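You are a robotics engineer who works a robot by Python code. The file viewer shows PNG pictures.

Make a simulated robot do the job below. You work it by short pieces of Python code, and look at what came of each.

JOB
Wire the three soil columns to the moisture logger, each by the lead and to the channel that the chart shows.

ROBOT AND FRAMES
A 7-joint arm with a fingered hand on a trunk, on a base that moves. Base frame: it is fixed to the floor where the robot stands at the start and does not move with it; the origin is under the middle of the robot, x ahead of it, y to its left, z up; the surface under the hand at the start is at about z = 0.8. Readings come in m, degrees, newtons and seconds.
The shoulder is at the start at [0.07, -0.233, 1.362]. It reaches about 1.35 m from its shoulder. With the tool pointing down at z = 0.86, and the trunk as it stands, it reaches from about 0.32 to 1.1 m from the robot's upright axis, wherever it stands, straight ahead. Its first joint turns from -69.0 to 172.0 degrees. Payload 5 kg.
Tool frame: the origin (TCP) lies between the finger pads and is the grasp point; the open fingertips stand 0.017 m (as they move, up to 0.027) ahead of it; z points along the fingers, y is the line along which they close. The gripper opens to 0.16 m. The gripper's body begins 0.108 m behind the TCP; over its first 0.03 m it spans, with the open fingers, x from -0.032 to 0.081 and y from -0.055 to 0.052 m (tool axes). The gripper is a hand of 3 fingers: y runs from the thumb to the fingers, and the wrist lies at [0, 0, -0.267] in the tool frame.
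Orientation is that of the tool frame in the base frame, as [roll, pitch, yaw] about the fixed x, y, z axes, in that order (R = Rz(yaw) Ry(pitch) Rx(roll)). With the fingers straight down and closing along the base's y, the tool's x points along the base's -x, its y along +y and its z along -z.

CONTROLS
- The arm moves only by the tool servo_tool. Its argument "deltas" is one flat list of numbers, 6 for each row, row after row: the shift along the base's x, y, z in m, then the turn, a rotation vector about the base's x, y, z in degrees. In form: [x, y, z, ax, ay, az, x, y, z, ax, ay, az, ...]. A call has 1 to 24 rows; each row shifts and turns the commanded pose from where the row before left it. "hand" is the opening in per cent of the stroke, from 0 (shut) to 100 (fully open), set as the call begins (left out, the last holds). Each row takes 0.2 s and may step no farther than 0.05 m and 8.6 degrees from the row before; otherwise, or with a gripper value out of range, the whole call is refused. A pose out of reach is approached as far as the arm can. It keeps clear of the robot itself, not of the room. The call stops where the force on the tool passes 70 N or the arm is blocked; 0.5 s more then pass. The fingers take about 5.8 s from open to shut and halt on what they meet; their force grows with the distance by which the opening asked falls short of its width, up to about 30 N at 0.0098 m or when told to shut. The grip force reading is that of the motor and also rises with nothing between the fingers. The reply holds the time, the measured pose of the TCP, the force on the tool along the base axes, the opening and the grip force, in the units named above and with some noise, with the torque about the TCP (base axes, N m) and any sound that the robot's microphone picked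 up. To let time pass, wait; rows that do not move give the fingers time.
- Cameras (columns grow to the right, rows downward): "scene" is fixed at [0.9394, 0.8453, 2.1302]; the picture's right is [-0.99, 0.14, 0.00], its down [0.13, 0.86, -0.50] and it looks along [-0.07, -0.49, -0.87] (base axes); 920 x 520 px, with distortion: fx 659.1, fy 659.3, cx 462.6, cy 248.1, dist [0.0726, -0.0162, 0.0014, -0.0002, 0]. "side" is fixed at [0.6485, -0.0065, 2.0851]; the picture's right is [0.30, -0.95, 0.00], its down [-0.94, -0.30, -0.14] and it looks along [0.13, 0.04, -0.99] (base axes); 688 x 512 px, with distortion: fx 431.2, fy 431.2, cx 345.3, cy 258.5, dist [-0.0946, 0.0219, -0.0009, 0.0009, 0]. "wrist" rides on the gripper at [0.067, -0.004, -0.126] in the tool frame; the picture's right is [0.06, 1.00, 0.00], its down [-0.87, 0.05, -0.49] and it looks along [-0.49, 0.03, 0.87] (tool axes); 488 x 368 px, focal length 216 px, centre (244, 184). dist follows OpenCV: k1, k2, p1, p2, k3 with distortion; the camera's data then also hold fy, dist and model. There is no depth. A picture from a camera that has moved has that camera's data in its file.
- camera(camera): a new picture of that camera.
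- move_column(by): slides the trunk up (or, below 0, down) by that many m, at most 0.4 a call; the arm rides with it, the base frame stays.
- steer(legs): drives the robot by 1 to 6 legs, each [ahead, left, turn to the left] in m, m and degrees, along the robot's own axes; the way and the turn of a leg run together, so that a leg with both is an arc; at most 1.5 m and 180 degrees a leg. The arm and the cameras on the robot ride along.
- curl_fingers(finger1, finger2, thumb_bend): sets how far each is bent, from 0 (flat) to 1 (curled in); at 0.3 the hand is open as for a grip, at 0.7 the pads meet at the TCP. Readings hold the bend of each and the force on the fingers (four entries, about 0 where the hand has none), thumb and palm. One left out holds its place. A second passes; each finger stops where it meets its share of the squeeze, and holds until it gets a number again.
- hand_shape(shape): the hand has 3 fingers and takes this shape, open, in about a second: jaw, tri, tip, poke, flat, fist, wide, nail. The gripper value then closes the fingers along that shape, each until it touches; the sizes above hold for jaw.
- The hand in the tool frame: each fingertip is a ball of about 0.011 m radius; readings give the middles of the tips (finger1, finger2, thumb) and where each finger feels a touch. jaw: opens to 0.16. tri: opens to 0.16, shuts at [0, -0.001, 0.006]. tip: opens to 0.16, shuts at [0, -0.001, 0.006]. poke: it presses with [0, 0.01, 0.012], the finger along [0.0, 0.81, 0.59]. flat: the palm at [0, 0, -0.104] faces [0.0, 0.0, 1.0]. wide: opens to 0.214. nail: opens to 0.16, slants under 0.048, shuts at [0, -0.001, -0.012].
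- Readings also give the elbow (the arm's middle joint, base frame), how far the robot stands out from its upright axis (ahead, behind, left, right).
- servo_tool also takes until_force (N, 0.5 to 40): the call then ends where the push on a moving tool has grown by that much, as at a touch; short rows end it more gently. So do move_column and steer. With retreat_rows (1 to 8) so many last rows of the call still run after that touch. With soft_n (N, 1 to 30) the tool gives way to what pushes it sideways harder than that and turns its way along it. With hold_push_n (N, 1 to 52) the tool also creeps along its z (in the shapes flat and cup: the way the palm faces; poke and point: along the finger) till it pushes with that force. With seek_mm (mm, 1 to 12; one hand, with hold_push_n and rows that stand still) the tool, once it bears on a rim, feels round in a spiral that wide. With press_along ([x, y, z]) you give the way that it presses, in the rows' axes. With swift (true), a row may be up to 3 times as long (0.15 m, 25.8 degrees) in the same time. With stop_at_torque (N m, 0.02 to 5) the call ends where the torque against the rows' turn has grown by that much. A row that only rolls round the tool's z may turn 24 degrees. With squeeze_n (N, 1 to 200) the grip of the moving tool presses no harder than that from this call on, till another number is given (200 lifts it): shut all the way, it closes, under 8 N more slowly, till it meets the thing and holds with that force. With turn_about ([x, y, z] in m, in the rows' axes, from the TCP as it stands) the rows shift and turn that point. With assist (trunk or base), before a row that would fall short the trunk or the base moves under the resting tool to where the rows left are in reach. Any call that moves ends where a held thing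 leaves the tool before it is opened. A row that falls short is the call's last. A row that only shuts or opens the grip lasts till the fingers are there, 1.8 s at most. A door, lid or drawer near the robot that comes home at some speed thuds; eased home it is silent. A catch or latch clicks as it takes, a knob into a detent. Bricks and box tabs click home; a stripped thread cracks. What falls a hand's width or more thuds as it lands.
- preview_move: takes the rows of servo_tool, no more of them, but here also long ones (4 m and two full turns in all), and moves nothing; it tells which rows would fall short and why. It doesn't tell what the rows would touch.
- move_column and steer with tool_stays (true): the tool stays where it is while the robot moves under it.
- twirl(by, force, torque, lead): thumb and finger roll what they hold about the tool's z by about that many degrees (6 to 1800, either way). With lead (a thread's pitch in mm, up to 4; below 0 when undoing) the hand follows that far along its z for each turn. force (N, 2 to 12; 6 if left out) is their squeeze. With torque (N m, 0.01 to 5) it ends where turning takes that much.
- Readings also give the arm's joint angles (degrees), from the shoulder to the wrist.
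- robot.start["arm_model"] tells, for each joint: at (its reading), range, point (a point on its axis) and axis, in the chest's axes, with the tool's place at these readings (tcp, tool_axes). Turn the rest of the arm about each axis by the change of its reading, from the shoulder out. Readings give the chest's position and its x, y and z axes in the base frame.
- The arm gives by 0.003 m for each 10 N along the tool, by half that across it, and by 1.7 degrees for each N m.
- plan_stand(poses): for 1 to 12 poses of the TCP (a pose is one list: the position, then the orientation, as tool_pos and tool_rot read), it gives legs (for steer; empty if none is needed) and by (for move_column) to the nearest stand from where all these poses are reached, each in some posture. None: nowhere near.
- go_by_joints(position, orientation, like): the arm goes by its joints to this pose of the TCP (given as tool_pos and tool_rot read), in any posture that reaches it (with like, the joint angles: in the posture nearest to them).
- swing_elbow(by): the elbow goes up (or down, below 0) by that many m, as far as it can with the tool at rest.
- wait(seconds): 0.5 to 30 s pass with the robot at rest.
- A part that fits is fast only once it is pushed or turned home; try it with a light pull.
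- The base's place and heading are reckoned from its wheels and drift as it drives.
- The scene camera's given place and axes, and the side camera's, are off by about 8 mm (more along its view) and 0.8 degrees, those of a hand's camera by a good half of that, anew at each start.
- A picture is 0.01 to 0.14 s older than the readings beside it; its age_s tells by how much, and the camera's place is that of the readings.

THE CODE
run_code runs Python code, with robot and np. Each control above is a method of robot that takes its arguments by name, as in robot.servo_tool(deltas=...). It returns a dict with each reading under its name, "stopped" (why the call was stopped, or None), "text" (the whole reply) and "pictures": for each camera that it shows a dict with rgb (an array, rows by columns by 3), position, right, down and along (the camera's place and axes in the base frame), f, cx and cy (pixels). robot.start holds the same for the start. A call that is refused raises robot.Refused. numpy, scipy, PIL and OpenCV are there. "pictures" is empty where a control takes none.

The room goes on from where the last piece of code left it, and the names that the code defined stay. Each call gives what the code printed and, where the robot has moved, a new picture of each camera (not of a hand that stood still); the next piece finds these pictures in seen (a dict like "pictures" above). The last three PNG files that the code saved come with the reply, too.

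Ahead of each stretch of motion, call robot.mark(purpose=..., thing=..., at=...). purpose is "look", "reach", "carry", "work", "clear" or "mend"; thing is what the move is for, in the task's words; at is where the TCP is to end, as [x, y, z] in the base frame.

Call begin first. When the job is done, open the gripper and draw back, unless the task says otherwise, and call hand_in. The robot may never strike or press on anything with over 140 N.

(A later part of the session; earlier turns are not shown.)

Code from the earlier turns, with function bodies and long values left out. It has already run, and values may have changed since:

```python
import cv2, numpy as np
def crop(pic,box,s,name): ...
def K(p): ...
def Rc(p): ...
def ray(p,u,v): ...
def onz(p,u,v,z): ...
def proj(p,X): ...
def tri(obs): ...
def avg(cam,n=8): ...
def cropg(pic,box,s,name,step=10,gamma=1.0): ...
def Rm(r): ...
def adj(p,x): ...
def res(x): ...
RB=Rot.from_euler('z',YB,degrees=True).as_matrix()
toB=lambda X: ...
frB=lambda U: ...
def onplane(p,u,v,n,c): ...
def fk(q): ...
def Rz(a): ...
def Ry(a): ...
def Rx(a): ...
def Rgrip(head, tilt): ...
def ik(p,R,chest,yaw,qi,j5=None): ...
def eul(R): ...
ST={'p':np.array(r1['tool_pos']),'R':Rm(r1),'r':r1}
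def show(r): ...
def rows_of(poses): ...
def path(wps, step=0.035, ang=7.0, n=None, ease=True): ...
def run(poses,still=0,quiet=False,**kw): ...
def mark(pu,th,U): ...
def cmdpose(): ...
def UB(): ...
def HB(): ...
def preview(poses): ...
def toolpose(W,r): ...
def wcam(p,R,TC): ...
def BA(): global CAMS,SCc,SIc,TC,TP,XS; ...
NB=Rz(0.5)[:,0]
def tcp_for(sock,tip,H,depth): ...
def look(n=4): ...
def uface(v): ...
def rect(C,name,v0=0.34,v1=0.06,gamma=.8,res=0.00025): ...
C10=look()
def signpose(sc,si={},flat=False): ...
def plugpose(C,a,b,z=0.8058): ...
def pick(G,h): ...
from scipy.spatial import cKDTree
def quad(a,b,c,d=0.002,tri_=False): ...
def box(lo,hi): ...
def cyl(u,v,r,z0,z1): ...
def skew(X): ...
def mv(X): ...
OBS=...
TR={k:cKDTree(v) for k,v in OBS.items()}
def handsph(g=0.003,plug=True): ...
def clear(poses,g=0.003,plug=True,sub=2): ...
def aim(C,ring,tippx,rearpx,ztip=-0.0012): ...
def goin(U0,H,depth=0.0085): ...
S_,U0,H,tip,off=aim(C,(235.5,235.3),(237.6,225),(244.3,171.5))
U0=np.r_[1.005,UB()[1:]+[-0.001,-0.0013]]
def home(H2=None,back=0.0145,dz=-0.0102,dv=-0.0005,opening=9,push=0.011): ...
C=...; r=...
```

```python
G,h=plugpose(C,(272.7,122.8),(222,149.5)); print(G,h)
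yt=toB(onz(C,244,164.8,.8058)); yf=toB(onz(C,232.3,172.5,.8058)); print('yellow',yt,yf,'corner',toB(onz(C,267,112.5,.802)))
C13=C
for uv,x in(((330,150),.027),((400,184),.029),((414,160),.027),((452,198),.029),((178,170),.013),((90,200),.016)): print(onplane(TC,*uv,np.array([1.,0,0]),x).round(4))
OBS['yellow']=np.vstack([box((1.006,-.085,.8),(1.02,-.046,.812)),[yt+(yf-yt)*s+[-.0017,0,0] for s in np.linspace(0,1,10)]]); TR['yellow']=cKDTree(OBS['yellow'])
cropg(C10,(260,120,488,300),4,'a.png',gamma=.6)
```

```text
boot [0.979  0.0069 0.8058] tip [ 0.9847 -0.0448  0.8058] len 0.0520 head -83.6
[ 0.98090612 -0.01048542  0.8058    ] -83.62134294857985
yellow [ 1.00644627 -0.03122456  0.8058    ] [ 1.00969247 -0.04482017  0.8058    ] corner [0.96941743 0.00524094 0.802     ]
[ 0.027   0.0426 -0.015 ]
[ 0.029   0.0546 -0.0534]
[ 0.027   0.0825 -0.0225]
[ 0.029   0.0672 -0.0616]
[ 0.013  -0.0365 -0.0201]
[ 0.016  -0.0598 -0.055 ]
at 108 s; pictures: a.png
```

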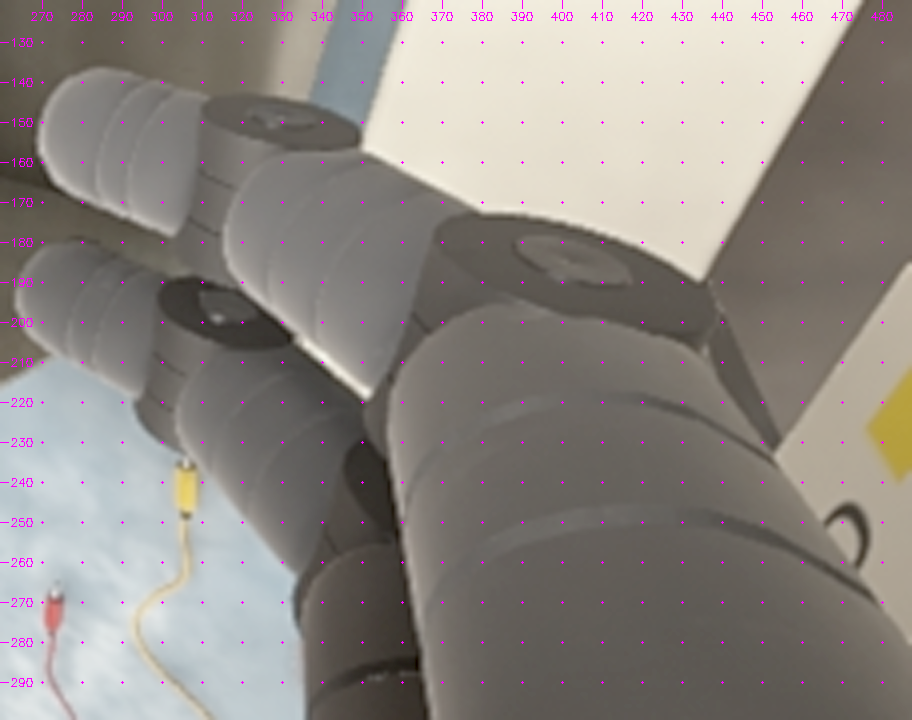

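```python
def handsph(g=0.003,plug=True):
    S=[];o=(g-0.003)/2
    def cap(a,b,ra,rb,n=5):
        for t in np.linspace(0,1,n): S.append(np.r_[np.array(a)*(1-t)+np.array(b)*t,ra*(1-t)+rb*t])
    for x,s in((.015,1),(-.015,1),(0,-1)):
        y0=(.011 if s>0 else .015)+o
        if g<0.04: T_,D_,P_=(x,s*y0,-.012),(x,s*(y0+.0245),-.0195),(x,s*(y0-o+.049+o*.5),-.055)
        else: T_,D_,P_=(x,s*(g/2+.011),.006),(x,s*(g/2+.026),-.017),(x,s*.06,-.055)
        cap(T_,D_,.011,.013); cap(D_,P_,.013,.015); cap(P_,(x,s*.038,-.115),.015,.015,8)
    for x in(-.012,.012):
        for z in(-.125,-.145): cap((x,-.033,z),(x,.033,z),.024,.024)
    cap((.04,-.004,-.15),(.071,-.004,-.137),.012,.019,3); S.append([-.038,0,-.148,.017]); cap((0,0,-.17),(0,0,-.22),.032,.032); S.append([0,0,-.267,.04])
    if plug: cap((.017,0,-.002),(-.036,0,-.002),.005,.002)
    return np.array(S)
HA=Rgrip(-84,6); HBs=Ry(4)@Rgrip(-86,3)
pa=path([((0.983,-0.02,0.868),Rgrip(-55,6)),((0.968,-0.011,0.85),HA),((0.964,-0.009,0.835),HA)],step=0.015)
pb=[(frB((0.964,-0.009,z)),RB@HA) for z in(0.828,0.8205)]
pc_=[(frB((0.959,-0.010,0.821)),RB@Ry(.7)@HA),(frB((0.948,-0.024,0.8215)),RB@Ry(2.4)@Rgrip(-85,4.5)),(frB((0.937,-0.039,0.822)),RB@HBs)]
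print(len(pa),clear(pa,g=.022,plug=False)); print(clear(pa+pb+pc_,g=.05,plug=False)); print(preview(pa+pb+pc_))
```

```text
10 {'sign': (0.0091, 0, [0.071, -0.004, -0.137]), 'logger': (0.0448, 2, [0.015, 0.065, -0.055]), 'columns': (0.014, 3, [-0.015, 0.065, -0.055]), 'gusset': (0.0388, 9, [0.071, -0.004, -0.137]), 'yellow': (0.0327, 9, [-0.015, 0.027, -0.014])}
{'sign': (0.0091, 0, [0.071, -0.004, -0.137]), 'columns': (0.0106, 4, [-0.015, 0.044, -0.006]), 'logger': (0.0475, 2, [0.015, 0.058, -0.046]), 'yellow': (0.0032, 11, [-0.015, 0.036, 0.006]), 'gusset': (0.0348, 12, [0.071, -0.004, -0.137])}
every row is in reach
at 108 s; pictures: scene, wrist, side
```

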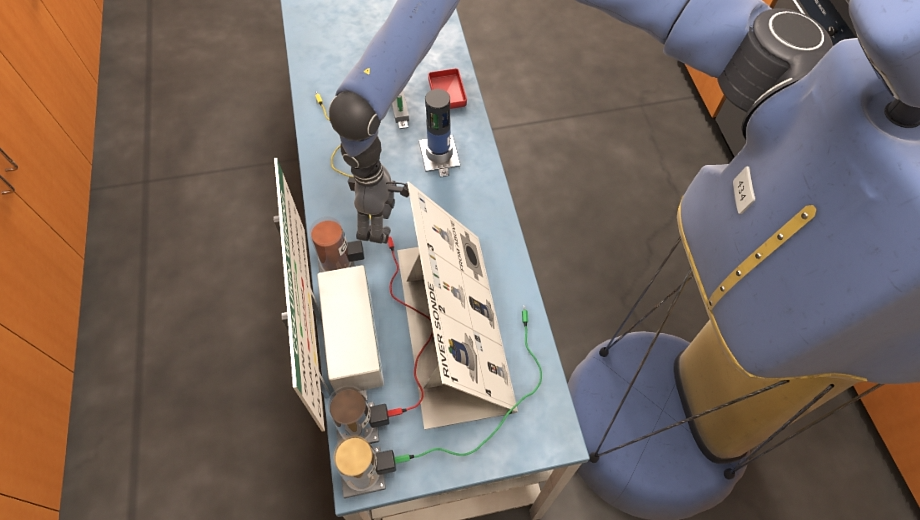

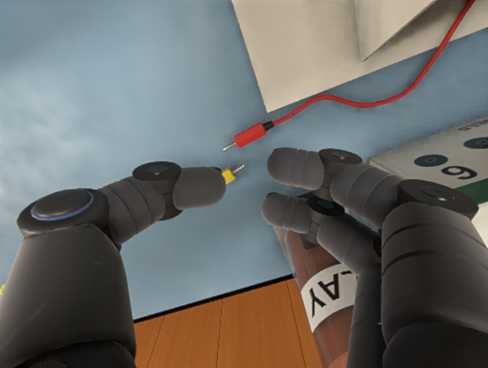

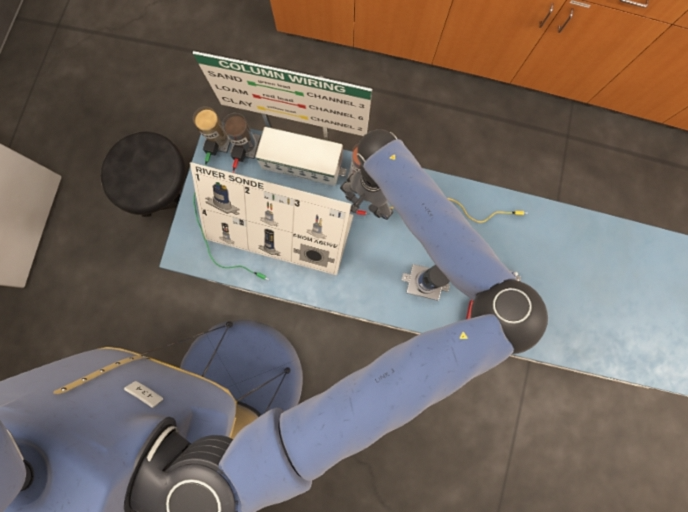

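```python
mark('reach','red lead',(0.964,-0.009,0.8205))
r=run(pa,hand=31)
C=look(); cropg(C,(170,110,370,260),5.5,'a.png',step=10,gamma=.7)
print(toB(np.array(r['fingertips'])@C['tp'][1].T+C['tp'][0]).round(4))
```

```text
t 110.9 stop None B [ 0.9634 -0.0096  0.8352] head -84.0 tilt 5.8 roll -0.0 F [0.6 0.6 0.1] gap 0.0489 grip 0.1 [0.1, 0.0, 0.0, 0.0, 0.0, 0.0]
   tips [[0.0149, 0.0349, -0.0109], [-0.0152, 0.0353, -0.0109], [0.0009, -0.0353, -0.0112]] q [89.8, 50.4, -110.4, 104.1, -66.1, -1.2, 133.2] [("joints allow a turn about the tool's z of", [40.0, -310.0])]
[[ 0.9969  0.0083  0.8471]
 [ 1.0005 -0.0214  0.844 ]
 [ 0.9286 -0.0129  0.846 ]]
at 111 s; pictures: scene, wrist, side, a.png
```

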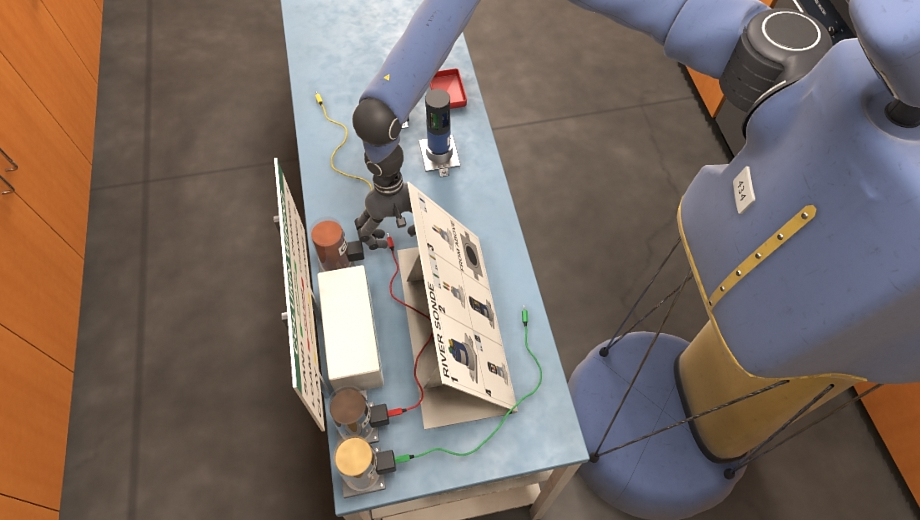

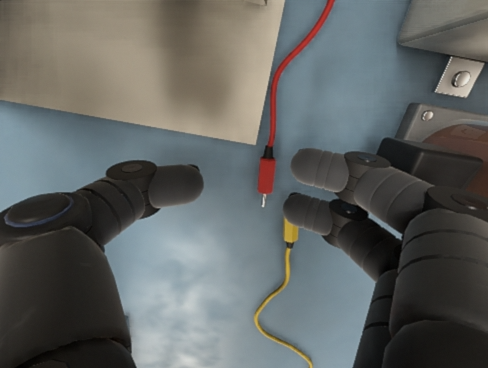

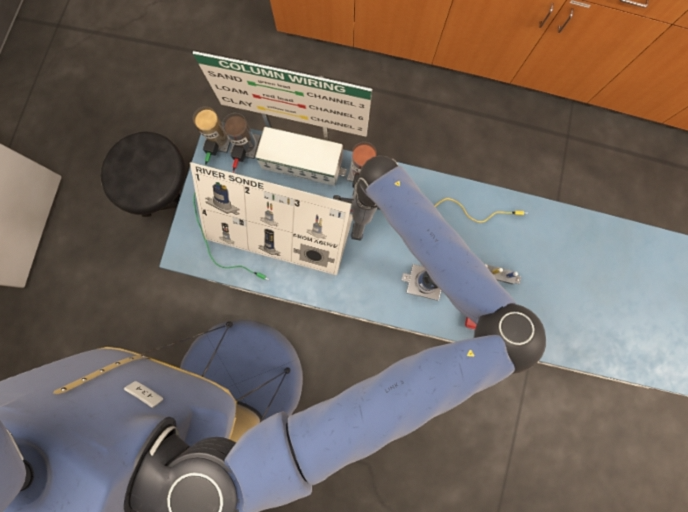

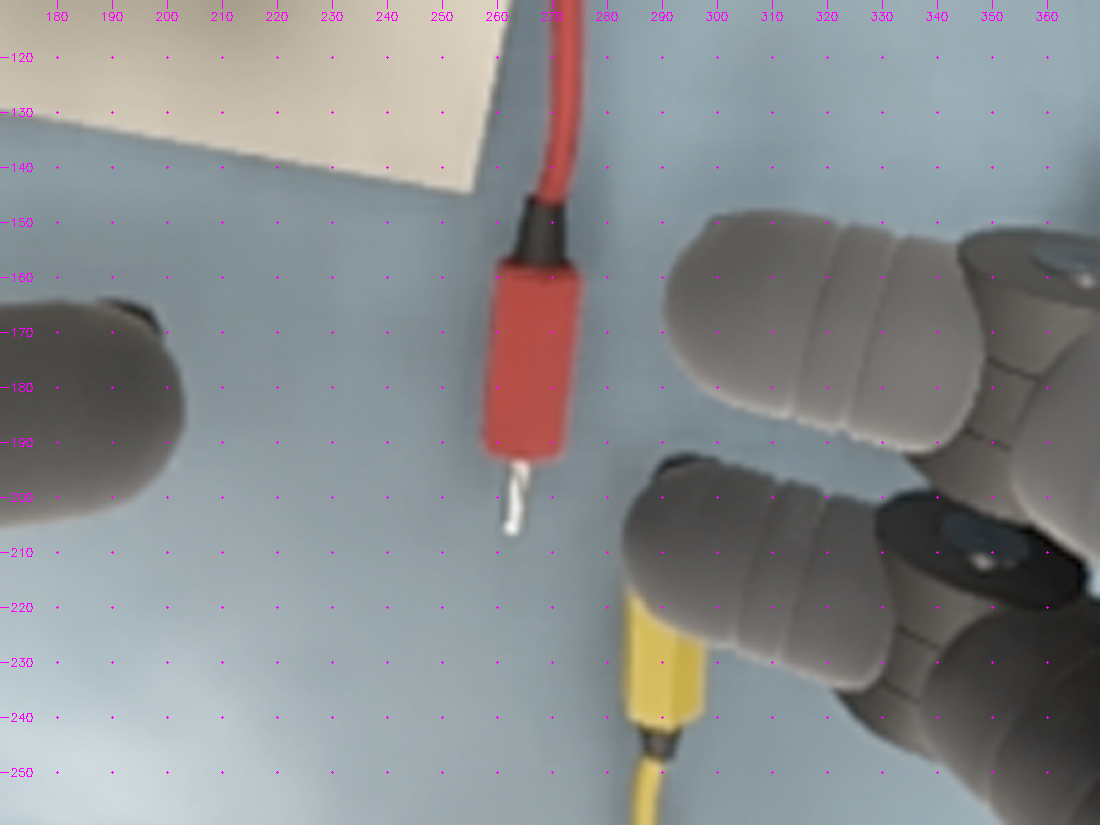

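```python
HA=Ry(2)@Rgrip(-84,6.5)
pa=path([((0.950,-0.0105,0.835),HA)],n=3)
print(clear(pa,g=.078,plug=False))
r=run(pa,hand=49)
C=look(); cropg(C,(250,100,488,280),5,'a.png',step=10,gamma=.7)
print(toB(np.array(r['fingertips'])@C['tp'][1].T+C['tp'][0]).round(4))
```

```text
{'sign': (0.0183, 2, [0.012, -0.033, -0.145]), 'gusset': (0.0354, 2, [0.071, -0.004, -0.137]), 'columns': (0.0071, 0, [0.015, 0.065, -0.017]), 'yellow': (0.0123, 2, [-0.015, 0.05, 0.006])}
t 112.0 stop None B [ 0.9499 -0.0118  0.8359] head -84.3 tilt 6.6 roll -1.9 F [-0.7 -0.2  0. ] gap 0.079 grip 0.0 [0.1, 0.1, 0.1, 0.0, 0.1, 0.0]
   tips [[0.015, 0.0498, 0.0066], [-0.0152, 0.0503, 0.0061], [0.0001, -0.0517, 0.0055]] q [89.7, 51.0, -110.2, 104.6, -67.2, 0.4, 133.4] [("joints allow a turn about the tool's z of", [40.0, -310.0])]
[[ 0.9977  0.0096  0.8294]
 [ 1.0012 -0.0202  0.8264]
 [ 0.8983 -0.0158  0.8321]]
at 112 s; pictures: scene, wrist, side, a.png
```

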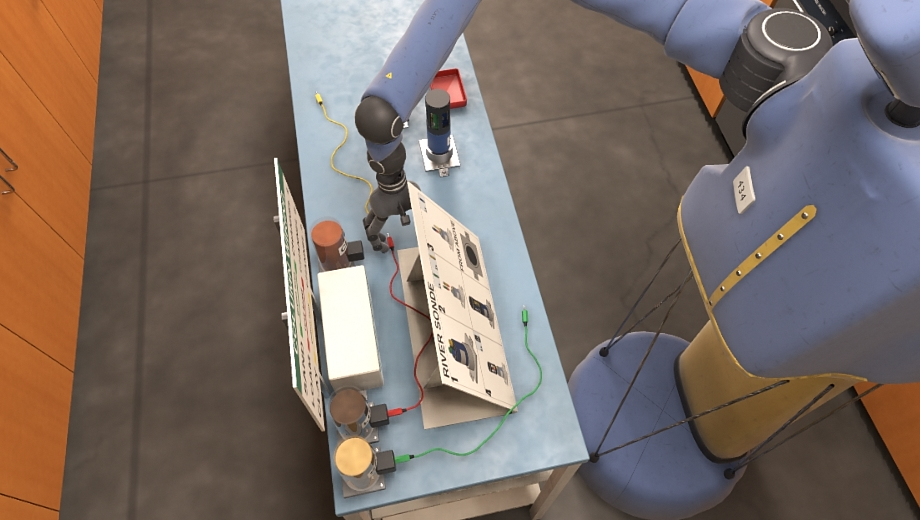

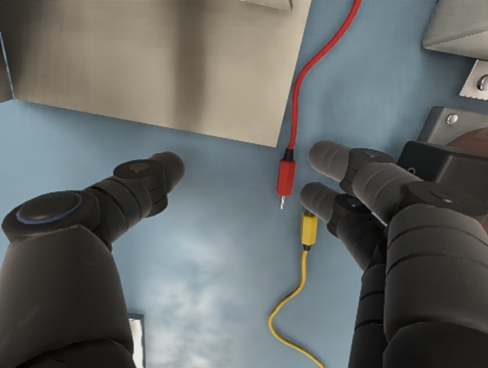

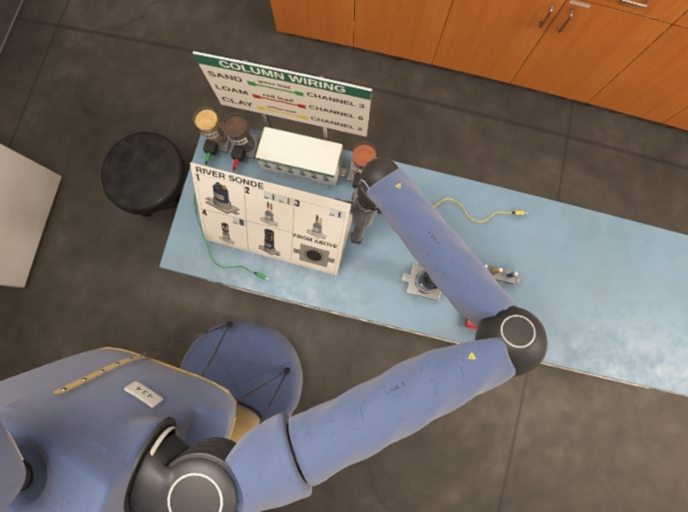

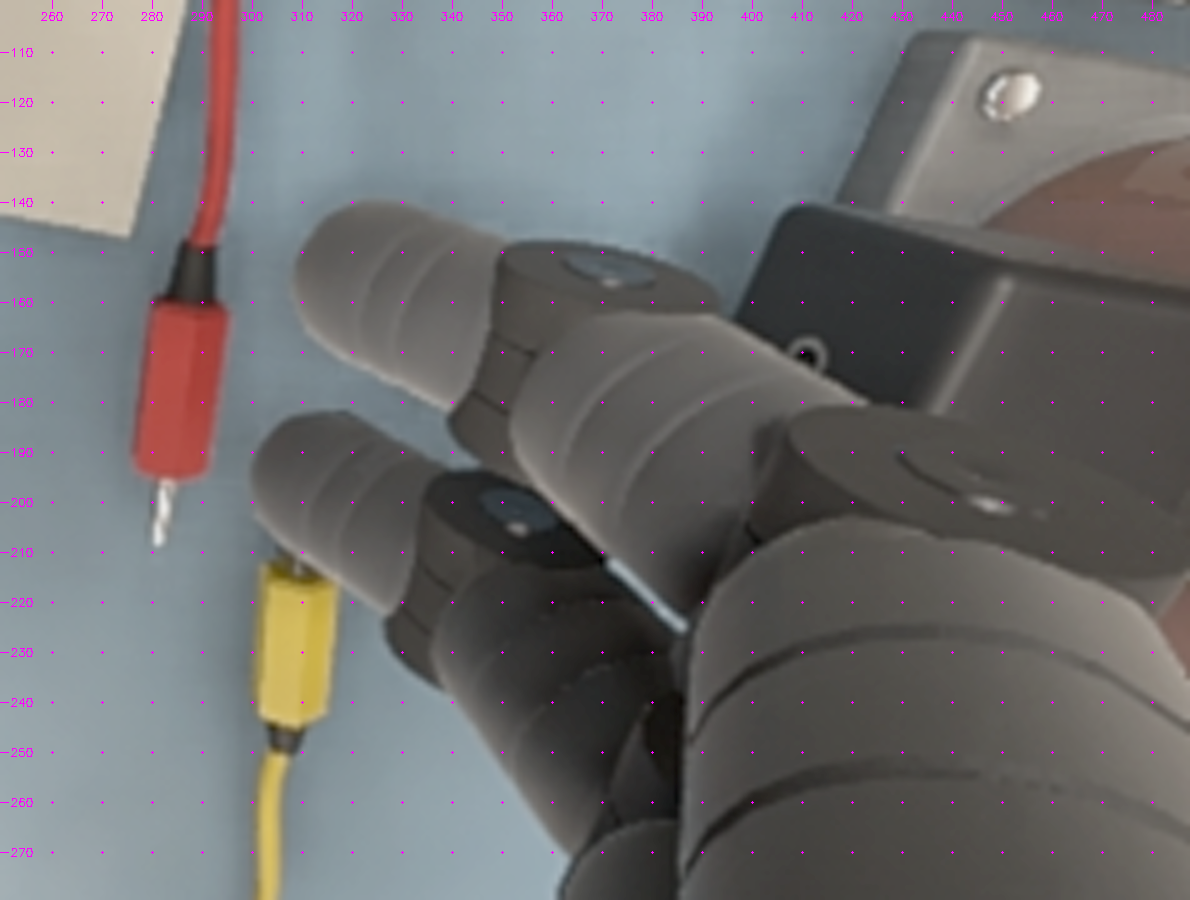

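```python
ft=np.array([-0.015,0.05,0.006]); off=UB()-toB(C['tp'][0]); print(off)
def bytip(F,Hh): return (frB(np.array(F)-Hh@ft),RB@Hh)
ps=[bytip((1.001,-0.0195,0.819),HA),bytip((1.001,-0.0195,0.8125),HA),bytip((0.996,-0.020,0.8125),Ry(2.5)@Rgrip(-84,6.5)),bytip((0.988,-0.027,0.8125),Ry(3.3)@Rgrip(-84,5.5)),bytip((0.980,-0.035,0.8125),Ry(4.2)@Rgrip(-84,4.5)),bytip((0.971,-0.044,0.8125),Ry(5)@Rgrip(-84,3.5))]
print(clear(ps,g=.078,plug=False))
mark('work','red lead',toB(ps[-1][0]))
r=run(ps,until_force=6)
C=look(); cropg(C,(230,110,380,260),7,'a.png',step=10,gamma=.7)
```

```text
[ 5.84282393e-05  6.02822720e-04 -8.76702143e-04]
{'sign': (0.0163, 3, [0.0, 0.0, -0.267]), 'gusset': (0.0319, 2, [0.071, -0.004, -0.137]), 'columns': (0.0181, 0, [0.015, 0.065, -0.017]), 'yellow': (0.003, 1, [-0.015, 0.05, 0.006])}
t 113.4 stop stopped in row 4: the force on the tool changed by as much as was asked; the commanded pose now lies on the row's line, as far along as the tool got B [ 0.9485 -0.0085  0.8225] head -84.1 tilt 6.5 roll -2.1 F [0.4 0.5 1.8] gap 0.0783 grip 0.1 [0.0, 2.2, 0.0, 0.1, 0.0, 0.0]
   tips [[0.015, 0.0498, 0.0066], [-0.0147, 0.0493, 0.0055], [0.0001, -0.0517, 0.0055]] q [88.7, 50.4, -110.8, 103.8, -66.0, 0.0, 133.0] [('touch', [None, [-0.0205, 0.0507, 0.0194], None]), ("joints allow a turn about the tool's z of", [40.0, -310.0]), ('stopped in row 4', "the force on the tool changed by as much as was asked; the commanded pose now lies on the row's line, as far along as the tool got")]
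at 113 s; pictures: scene, wrist, side, a.png
```

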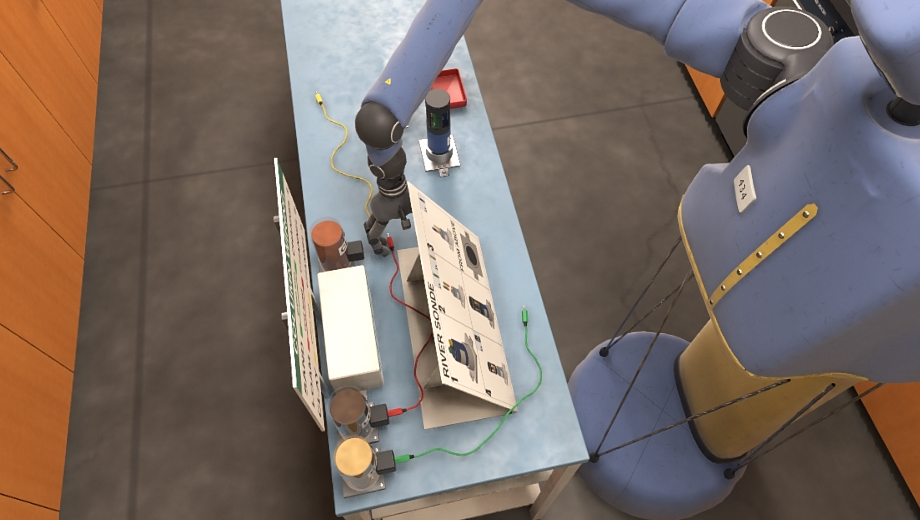

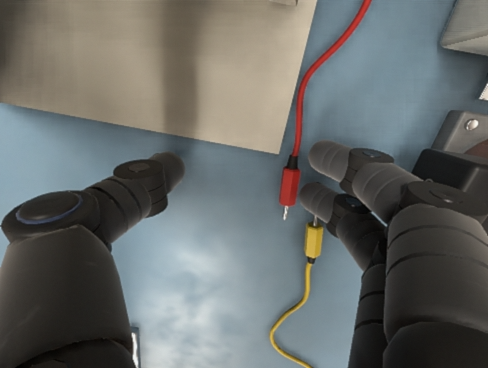

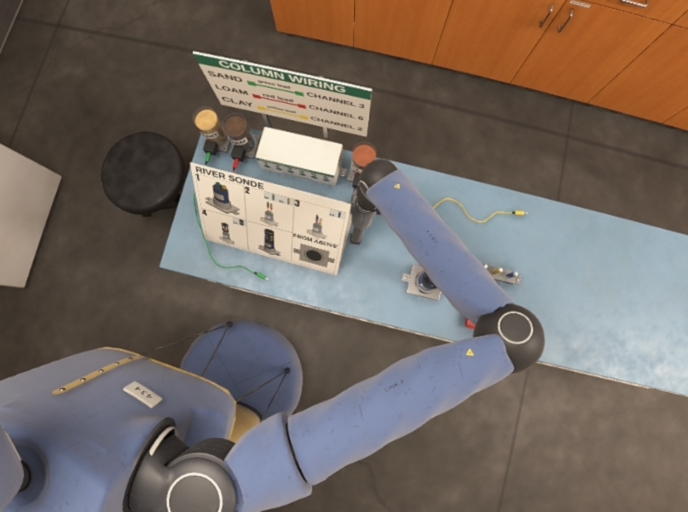

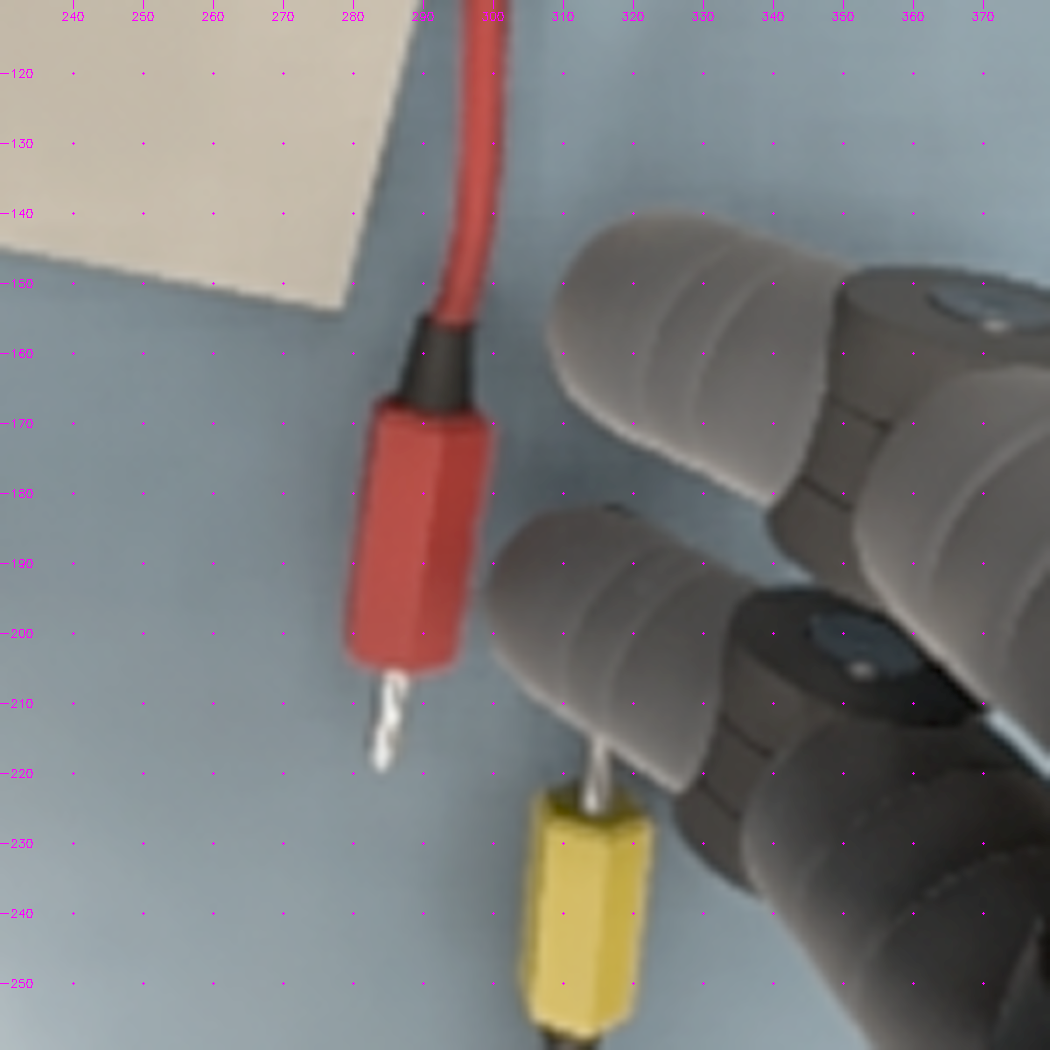

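```python
ST['R']=RB@Ry(2.2)@Rgrip(-84,6.5); ST['p']=cmdpose(); print(UB())
z=0.8150
ps=[bytip((0.996,-0.020,z),Ry(2.5)@Rgrip(-84,6)),bytip((0.988,-0.027,z),Ry(3.3)@Rgrip(-84,5)),bytip((0.980,-0.035,z),Ry(4.2)@Rgrip(-84,4)),bytip((0.970,-0.044,z),Ry(5)@Rgrip(-84,3))]
print(clear(ps,g=.078,plug=False))
r=run(ps,until_force=6)
C=look(); cropg(C,(230,110,380,260),7,'a.png',step=10,gamma=.7)
```

```text
[ 0.94900321 -0.00899781  0.82207625]
{'sign': (0.0153, 1, [0.0, 0.0, -0.267]), 'gusset': (0.031, 0, [0.071, -0.004, -0.137]), 'columns': (0.021, 0, [0.015, 0.065, -0.017]), 'yellow': (0.0051, 0, [-0.015, 0.05, 0.006])}
t 115.4 stop None B [ 0.9182 -0.0347  0.826 ] head -84.2 tilt 3.7 roll -5.0 F [ 0.2 -0.  -0.2] gap 0.0784 grip 0.2 [0.1, 0.1, 0.0, 0.0, 0.1, 0.1]
   tips [[0.015, 0.0498, 0.0066], [-0.015, 0.0502, 0.0065], [0.0001, -0.0517, 0.0055]] q [89.5, 51.7, -111.5, 105.8, -70.0, -0.4, 133.8] [("joints allow a turn about the tool's z of", [40.0, -310.0])]
at 115 s; pictures: scene, wrist, side, a.png
```

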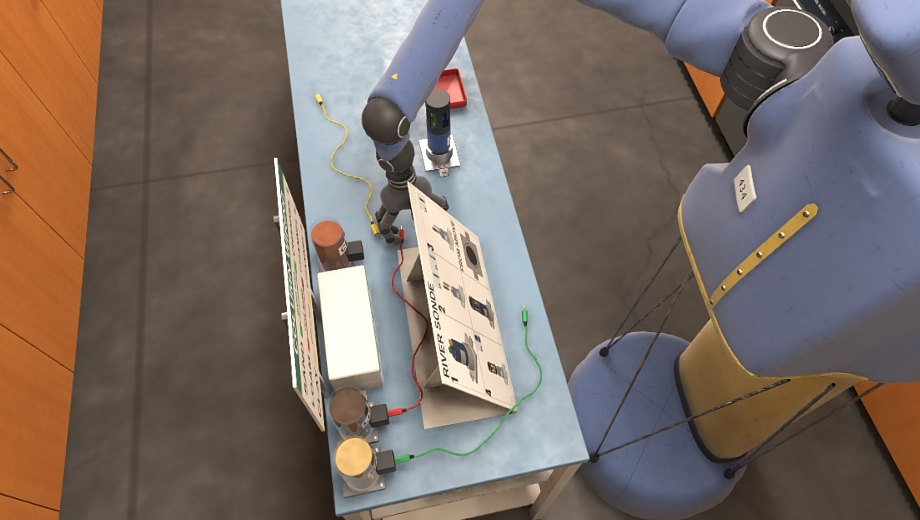

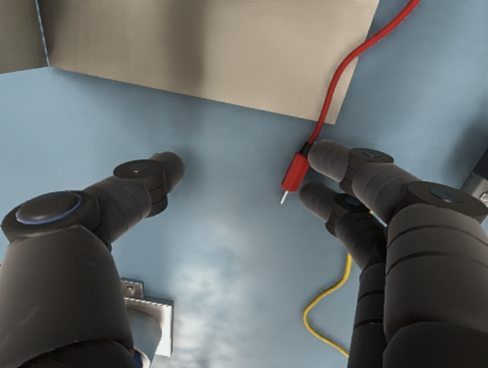

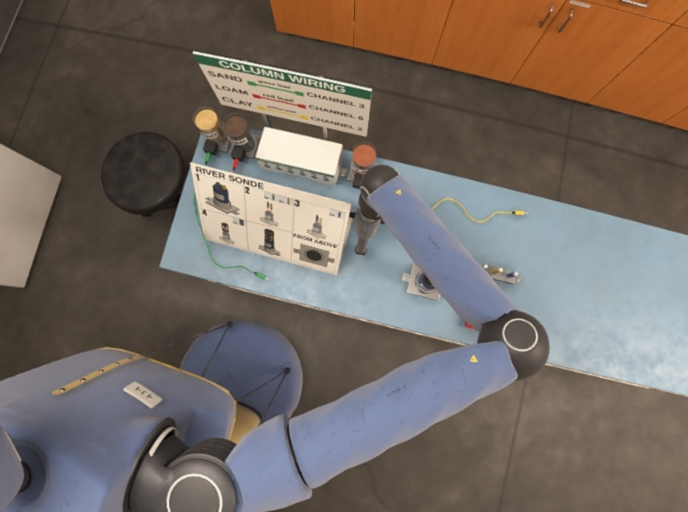

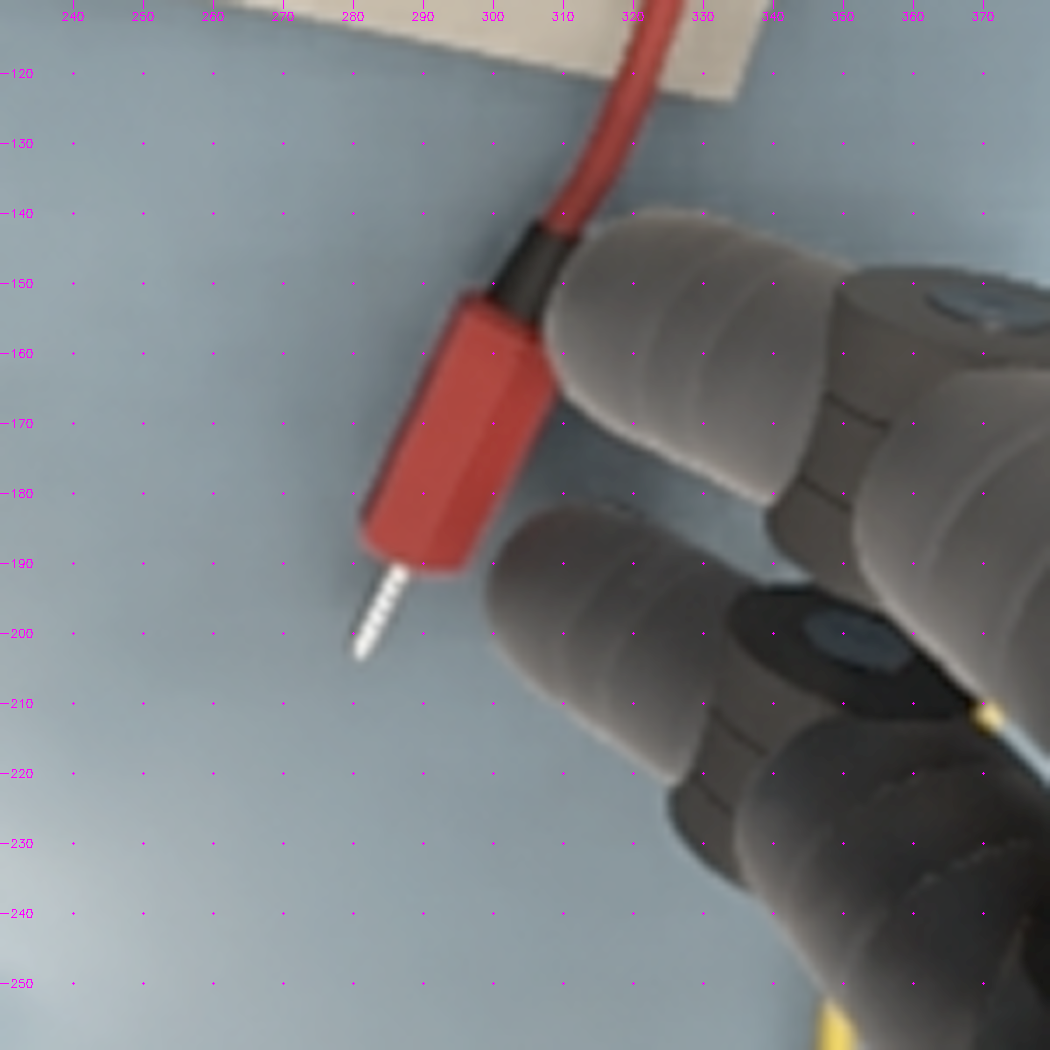

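```python
G,h=plugpose(C,(309.3,142),(280.5,203.7)); print(G,h)
for t in(0,2,3): print(t,clear([(frB((G[0],G[1],z)),RB@Rgrip(h,t)) for z in(.83,.815,.799)],g=.022,plug=False))
```

```text
boot [ 0.9568 -0.0083  0.8058] tip [ 0.9495 -0.0592  0.8058] len 0.0514 head -98.1
[ 0.95432152 -0.02536133  0.8058    ] -98.1391863174245
0 {'sign': (-0.0031, 2, [0.0, 0.0, -0.267]), 'gusset': (0.0355, 2, [0.071, -0.004, -0.137]), 'columns': (0.0135, 2, [0.015, 0.065, -0.055]), 'yellow': (-0.0017, 2, [-0.015, 0.045, -0.02])}
2 {'sign': (0.0039, 2, [0.0, 0.0, -0.267]), 'gusset': (0.039, 0, [0.071, -0.004, -0.137]), 'columns': (0.0147, 2, [0.015, 0.065, -0.055]), 'yellow': (-0.0019, 2, [-0.015, 0.045, -0.02])}
3 {'sign': (0.0076, 2, [0.0, 0.0, -0.267]), 'gusset': (0.0402, 0, [0.071, -0.004, -0.137]), 'columns': (0.0153, 2, [0.015, 0.065, -0.055]), 'yellow': (-0.002, 2, [-0.015, 0.045, -0.02])}
at 115 s; pictures: none, as the robot has not moved
```

```python
def pick(G,h,t=0,n=4):
    Hh=Rgrip(h,t); zz=0.015*np.sin(np.radians(abs(t)))
    run(path([((G[0],G[1],0.815),Hh),((G[0],G[1],0.8003+zz),Hh)],n=n),hand=13.5,quiet=True)
    r=run([],still=4,hold_push_n=3)
    if not r.get('touch'): r=run([],still=4,hold_push_n=3)
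    r=run([],still=4,hand=0,squeeze_n=5,hold_push_n=3)
    ST['R']=RB@Hh; ST['p']=cmdpose()
    return r
mark('reach','red lead',(G[0],G[1],0.80))
pp=path([((0.935,-0.031,0.834),Ry(2.5)@Rgrip(-89,4)),((G[0]-0.001,G[1],0.828),Rgrip(-95,3.5))],n=5)
print(clear(pp,g=.06,plug=False))
r=run(pp,hand=13.5)
C=look(); cropg(C,(215,125,275,225),10,'a.png',step=5,gamma=.8)
```

```text
{'sign': (0.0162, 4, [0.0, 0.0, -0.267]), 'gusset': (0.0402, 0, [0.071, -0.004, -0.137]), 'columns': (0.0218, 4, [0.015, 0.058, -0.036]), 'yellow': (0.0052, 4, [-0.015, 0.041, 0.006])}
t 116.9 stop None B [ 0.9522 -0.0254  0.8276] head -94.9 tilt 3.7 roll -0.5 F [ 0.7 -0.3  0.2] gap 0.0245 grip 0.0 [0.0, 0.1, 0.0, 0.0, 0.0, 0.0]
   tips [[0.0149, 0.021, -0.0115], [-0.0153, 0.021, -0.0117], [0.0002, -0.0233, -0.0136]] q [88.4, 51.5, -109.9, 105.0, -67.1, -4.2, 143.9] [("joints allow a turn about the tool's z of", [30.0, -320.0])]
at 117 s; pictures: scene, wrist, side, a.png
```

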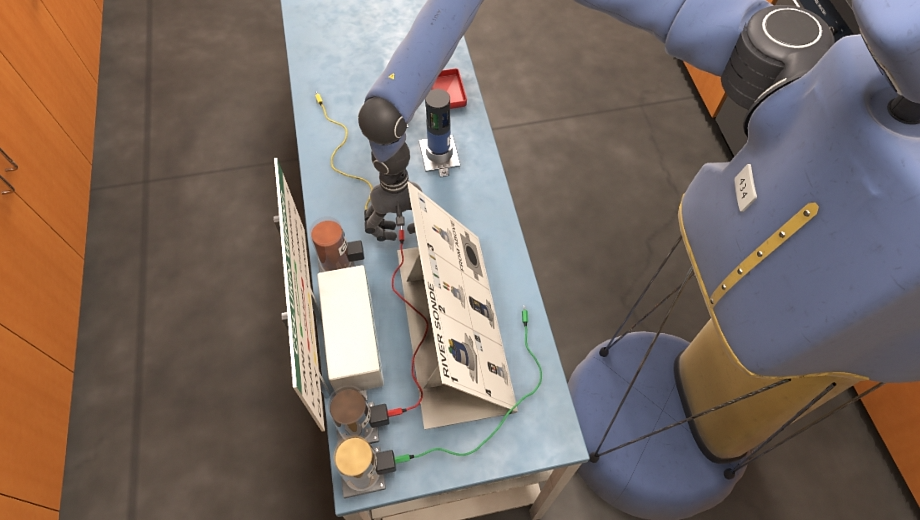

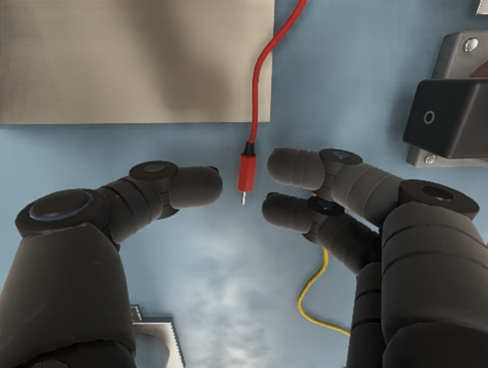

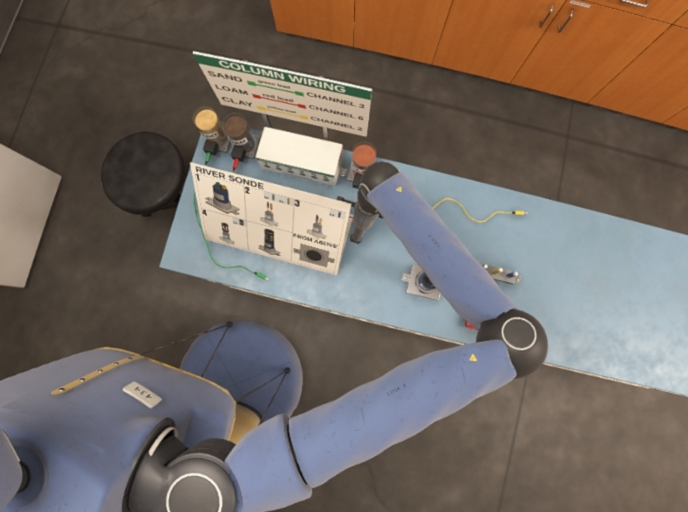

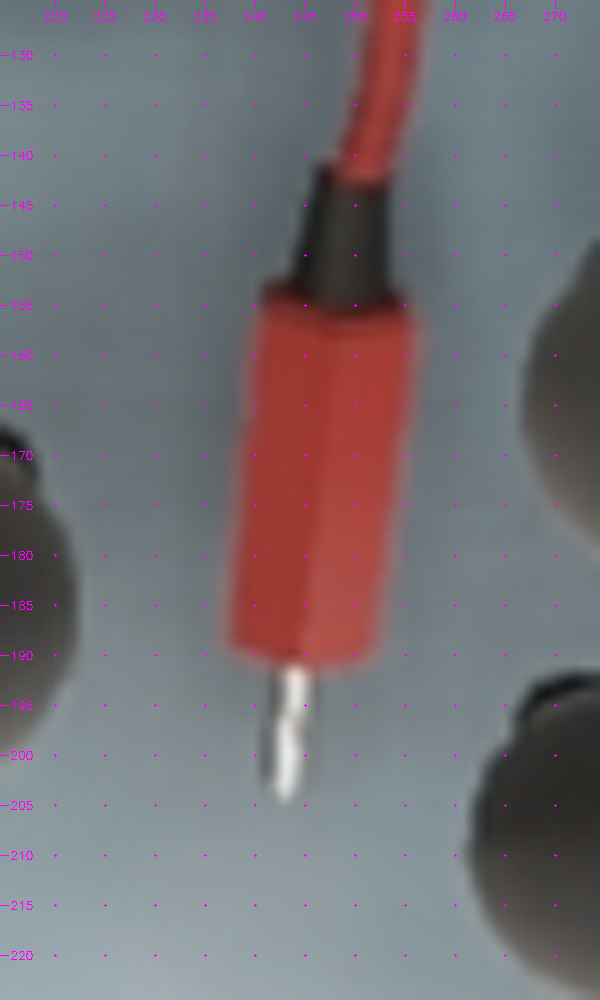

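```python
G,h=plugpose(C,(249.9,141),(242.7,204.6)); off=UB()-toB(C['tp'][0]); print(G,h,off)
G=G+0.5*off
r=pick(G,-96,2.5,n=3)
mark('carry','red lead',(1.005,0.108,0.839))
r=run(path([(UB()+[0.001,0,0.024],Rgrip(-96,4))],n=3))
C=look(); cropg(C,(210,140,275,240),10,'a.png',step=5,gamma=.7)
pp=path([((0.962,-0.024,0.848),Rgrip(-85,6)),((0.984,-0.012,0.856),Rgrip(-50,7)),((0.994,0.02,0.853),Rgrip(-15,9)),((0.995,0.07,0.848),Rgrip(2,8)),((0.997,0.108,0.839),Rgrip(3,0))],step=0.025,ang=6.5)
print(len(pp),clear(pp),preview(pp))
```

```text
boot [ 0.9562 -0.0073  0.8058] tip [ 0.9498 -0.0589  0.8058] len 0.0520 head -97.0
[ 0.95406069 -0.02465735  0.8058    ] -97.03952011526982 [ 0.00067168 -0.00015158 -0.00035471]
t 119.2 stop None B [ 0.9539 -0.0238  0.7984] head -95.9 tilt 2.6 roll -0.3 F [-0.1  0.1  3.4] gap 0.0223 grip 0.0 [0.0, 2.8, 0.0, 0.0, 0.7, 0.0]
   tips [[0.0152, 0.0218, -0.0111], [-0.0156, 0.0205, -0.0131], [0.0005, -0.0226, -0.0129]] q [85.9, 50.3, -110.1, 103.4, -65.8, -6.4, 144.4] [('mean force', [0.27, -0.34, 1.83]), ('touch', [None, [-0.02, 0.0159, -0.0024], [-0.0049, -0.0165, -0.002]]), ("joints allow a turn about the tool's z of", [30.0, -320.0])]
t 121.3 stop None B [ 0.954  -0.0242  0.7986] head -95.9 tilt 2.7 roll -0.1 F [0.1 0.9 1.1] gap 0.0057 grip 5.3 [1.4, 4.1, 0.0, 0.0, 4.0, 0.0]
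   tips [[0.0145, 0.0113, -0.0116], [-0.0153, 0.0129, -0.0122], [0.0006, -0.0169, -0.0128]] q [85.9, 50.3, -110.0, 103.4, -65.9, -6.4, 144.3] [('mean force', [0.55, -0.3, 2.13]), ('touch', [[0.0142, 0.0027, -0.0078], [-0.0157, 0.008, -0.0043], [-0.0017, -0.0072, -0.0077]]), ("joints allow a turn about the tool's z of", [30.0, -320.0])]
t 122.4 stop None B [ 0.955  -0.0257  0.8227] head -95.8 tilt 4.0 roll -0.1 F [-0.6  0.1 -0.9] gap 0.0051 grip 4.8 [1.2, 1.1, 0.1, 0.0, 2.1, 0.0]
   tips [[0.0152, 0.0094, -0.0116], [-0.0152, 0.0121, -0.0124], [-0.0001, -0.0153, -0.0139]] q [87.0, 51.7, -108.7, 104.6, -66.8, -4.8, 144.1] [('touch', [[0.012, 0.0031, -0.0043], [-0.0147, 0.0029, -0.0072], [-0.0033, -0.0059, -0.0062]]), ("joints allow a turn about the tool's z of", [30.0, -320.0])]
18 {'sign': (0.0205, 0, [0.0, 0.0, -0.267]), 'gusset': (-0.0024, 17, [0.071, -0.004, -0.137]), 'columns': (0.0122, 10, [-0.015, 0.036, -0.02]), 'yellow': (0.0257, 0, [-0.015, 0.036, -0.02]), 'logger': (0.0005, 12, [-0.015, 0.06, -0.055])} every row is in reach
at 122 s; pictures: scene, wrist, side, a.png
```

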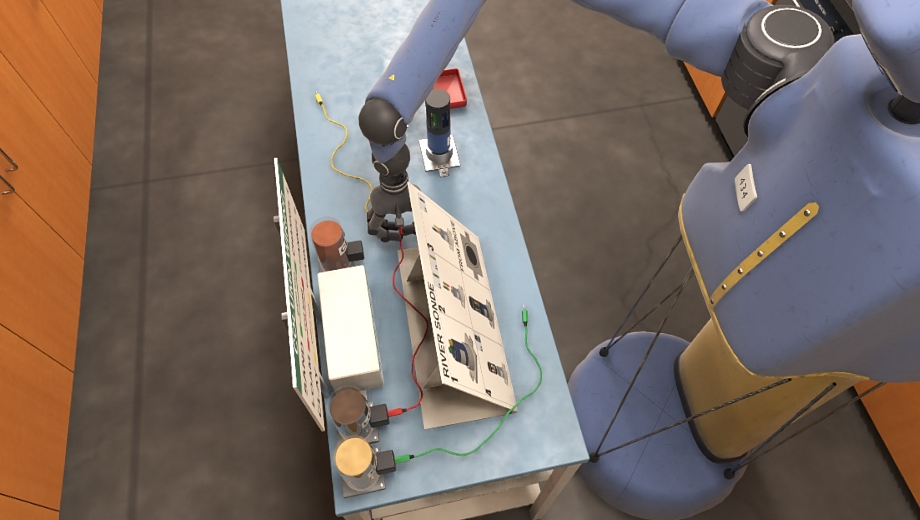

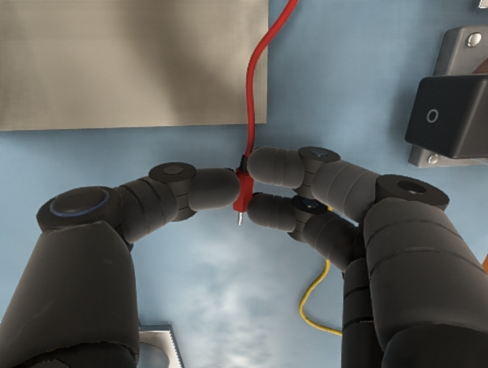

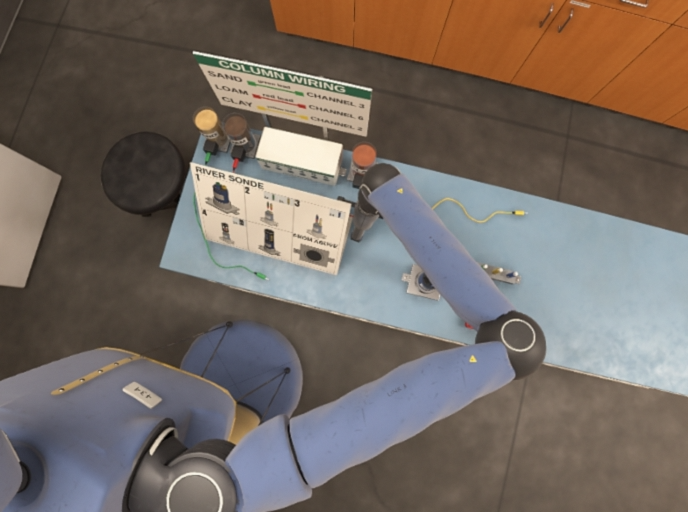

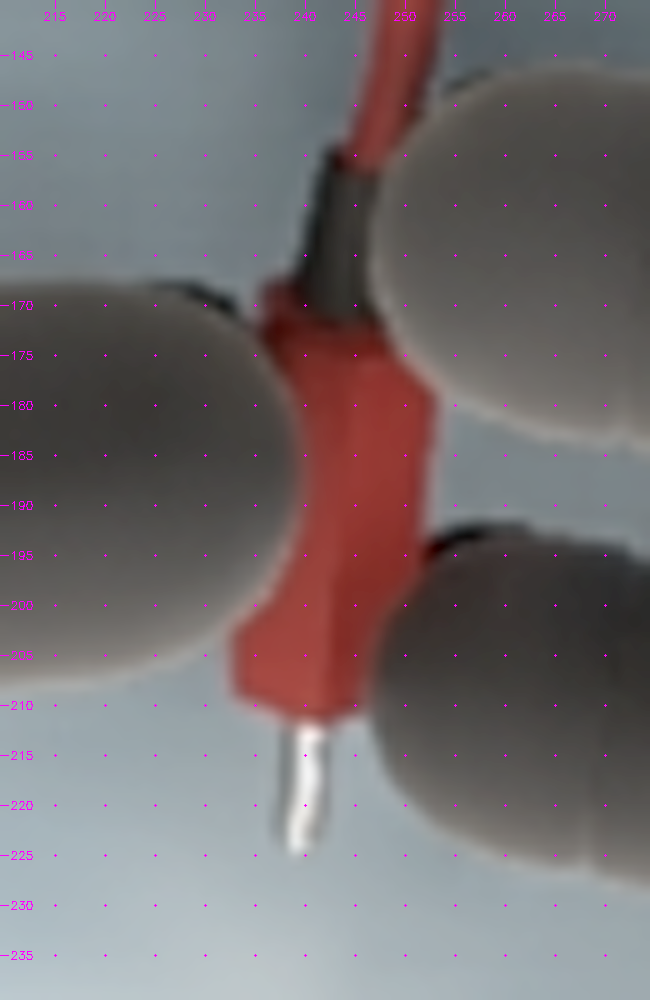

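```python
H6=Rx(-7)@Rgrip(2,0)
pp=path([((0.962,-0.027,0.848),Rgrip(-83,6)),((0.984,-0.027,0.856),Rgrip(-45,7)),((0.993,-0.002,0.853),Rgrip(-8,9)),((0.994,0.06,0.848),Rx(-3)@Rgrip(2,8)),((0.997,0.108,0.839),H6)],step=0.025,ang=6.5)
c=clear(pp); print(len(pp),c)
if min(v[0] for v in c.values())>0.006:
    r=run(pp,squeeze_n=10,still=2)
    C=look(6); cropg(C,(205,145,275,260),9,'a.png',step=5,gamma=.6)
```

```text
19 {'sign': (0.0203, 0, [0.0, 0.0, -0.267]), 'gusset': (0.0037, 17, [0.071, -0.004, -0.137]), 'columns': (0.014, 14, [-0.036, 0.0, -0.002]), 'yellow': (0.0249, 0, [-0.015, 0.036, -0.02]), 'logger': (0.0093, 18, [-0.036, 0.0, -0.002])}
at 122 s; pictures: none, as the robot has not moved
```

```python
pp=path([((0.962,-0.027,0.848),Rgrip(-83,6)),((0.984,-0.027,0.856),Rgrip(-45,7)),((0.993,-0.002,0.853),Rgrip(-8,9)),((0.994,0.09,0.845),Rx(-6)@Rgrip(2,8)),((0.997,0.108,0.839),H6)],step=0.025,ang=6.5)
c=clear(pp); print(len(pp),c)
if min(v[0] for v in c.values())>0.006:
    r=run(pp,squeeze_n=10,still=2)
    C=look(6); cropg(C,(205,145,275,260),9,'a.png',step=5,gamma=.6)
```

```text
20 {'sign': (0.0202, 0, [0.0, 0.0, -0.267]), 'gusset': (0.0104, 19, [0.071, -0.004, -0.137]), 'columns': (0.014, 15, [-0.036, 0.0, -0.002]), 'yellow': (0.0248, 0, [-0.015, 0.036, -0.02]), 'logger': (0.0084, 15, [-0.015, 0.06, -0.055])}
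t 127.3 stop None B [0.9954 0.1086 0.8375] head 1.9 tilt 0.3 roll -7.2 F [ 0.2 -0.2  0.8] gap 0.0022 grip 10.0 [4.5, 4.1, 0.0, 0.0, 8.6, 0.1]
   tips [[0.0152, 0.0094, -0.0116], [-0.0152, 0.0121, -0.0124], [0.0006, -0.0139, -0.0133]] q [94.4, 30.0, -118.6, 100.7, -70.1, -4.1, 64.5] [('mean force', [0.86, -0.13, 0.09]), ('touch', [[0.0116, 0.0022, -0.003], [-0.0132, 0.0042, -0.0063], [0.0001, -0.0052, -0.0051]]), ("joints allow a turn about the tool's z of", [110.0, -240.0])]
at 127 s; pictures: scene, wrist, side, a.png
```

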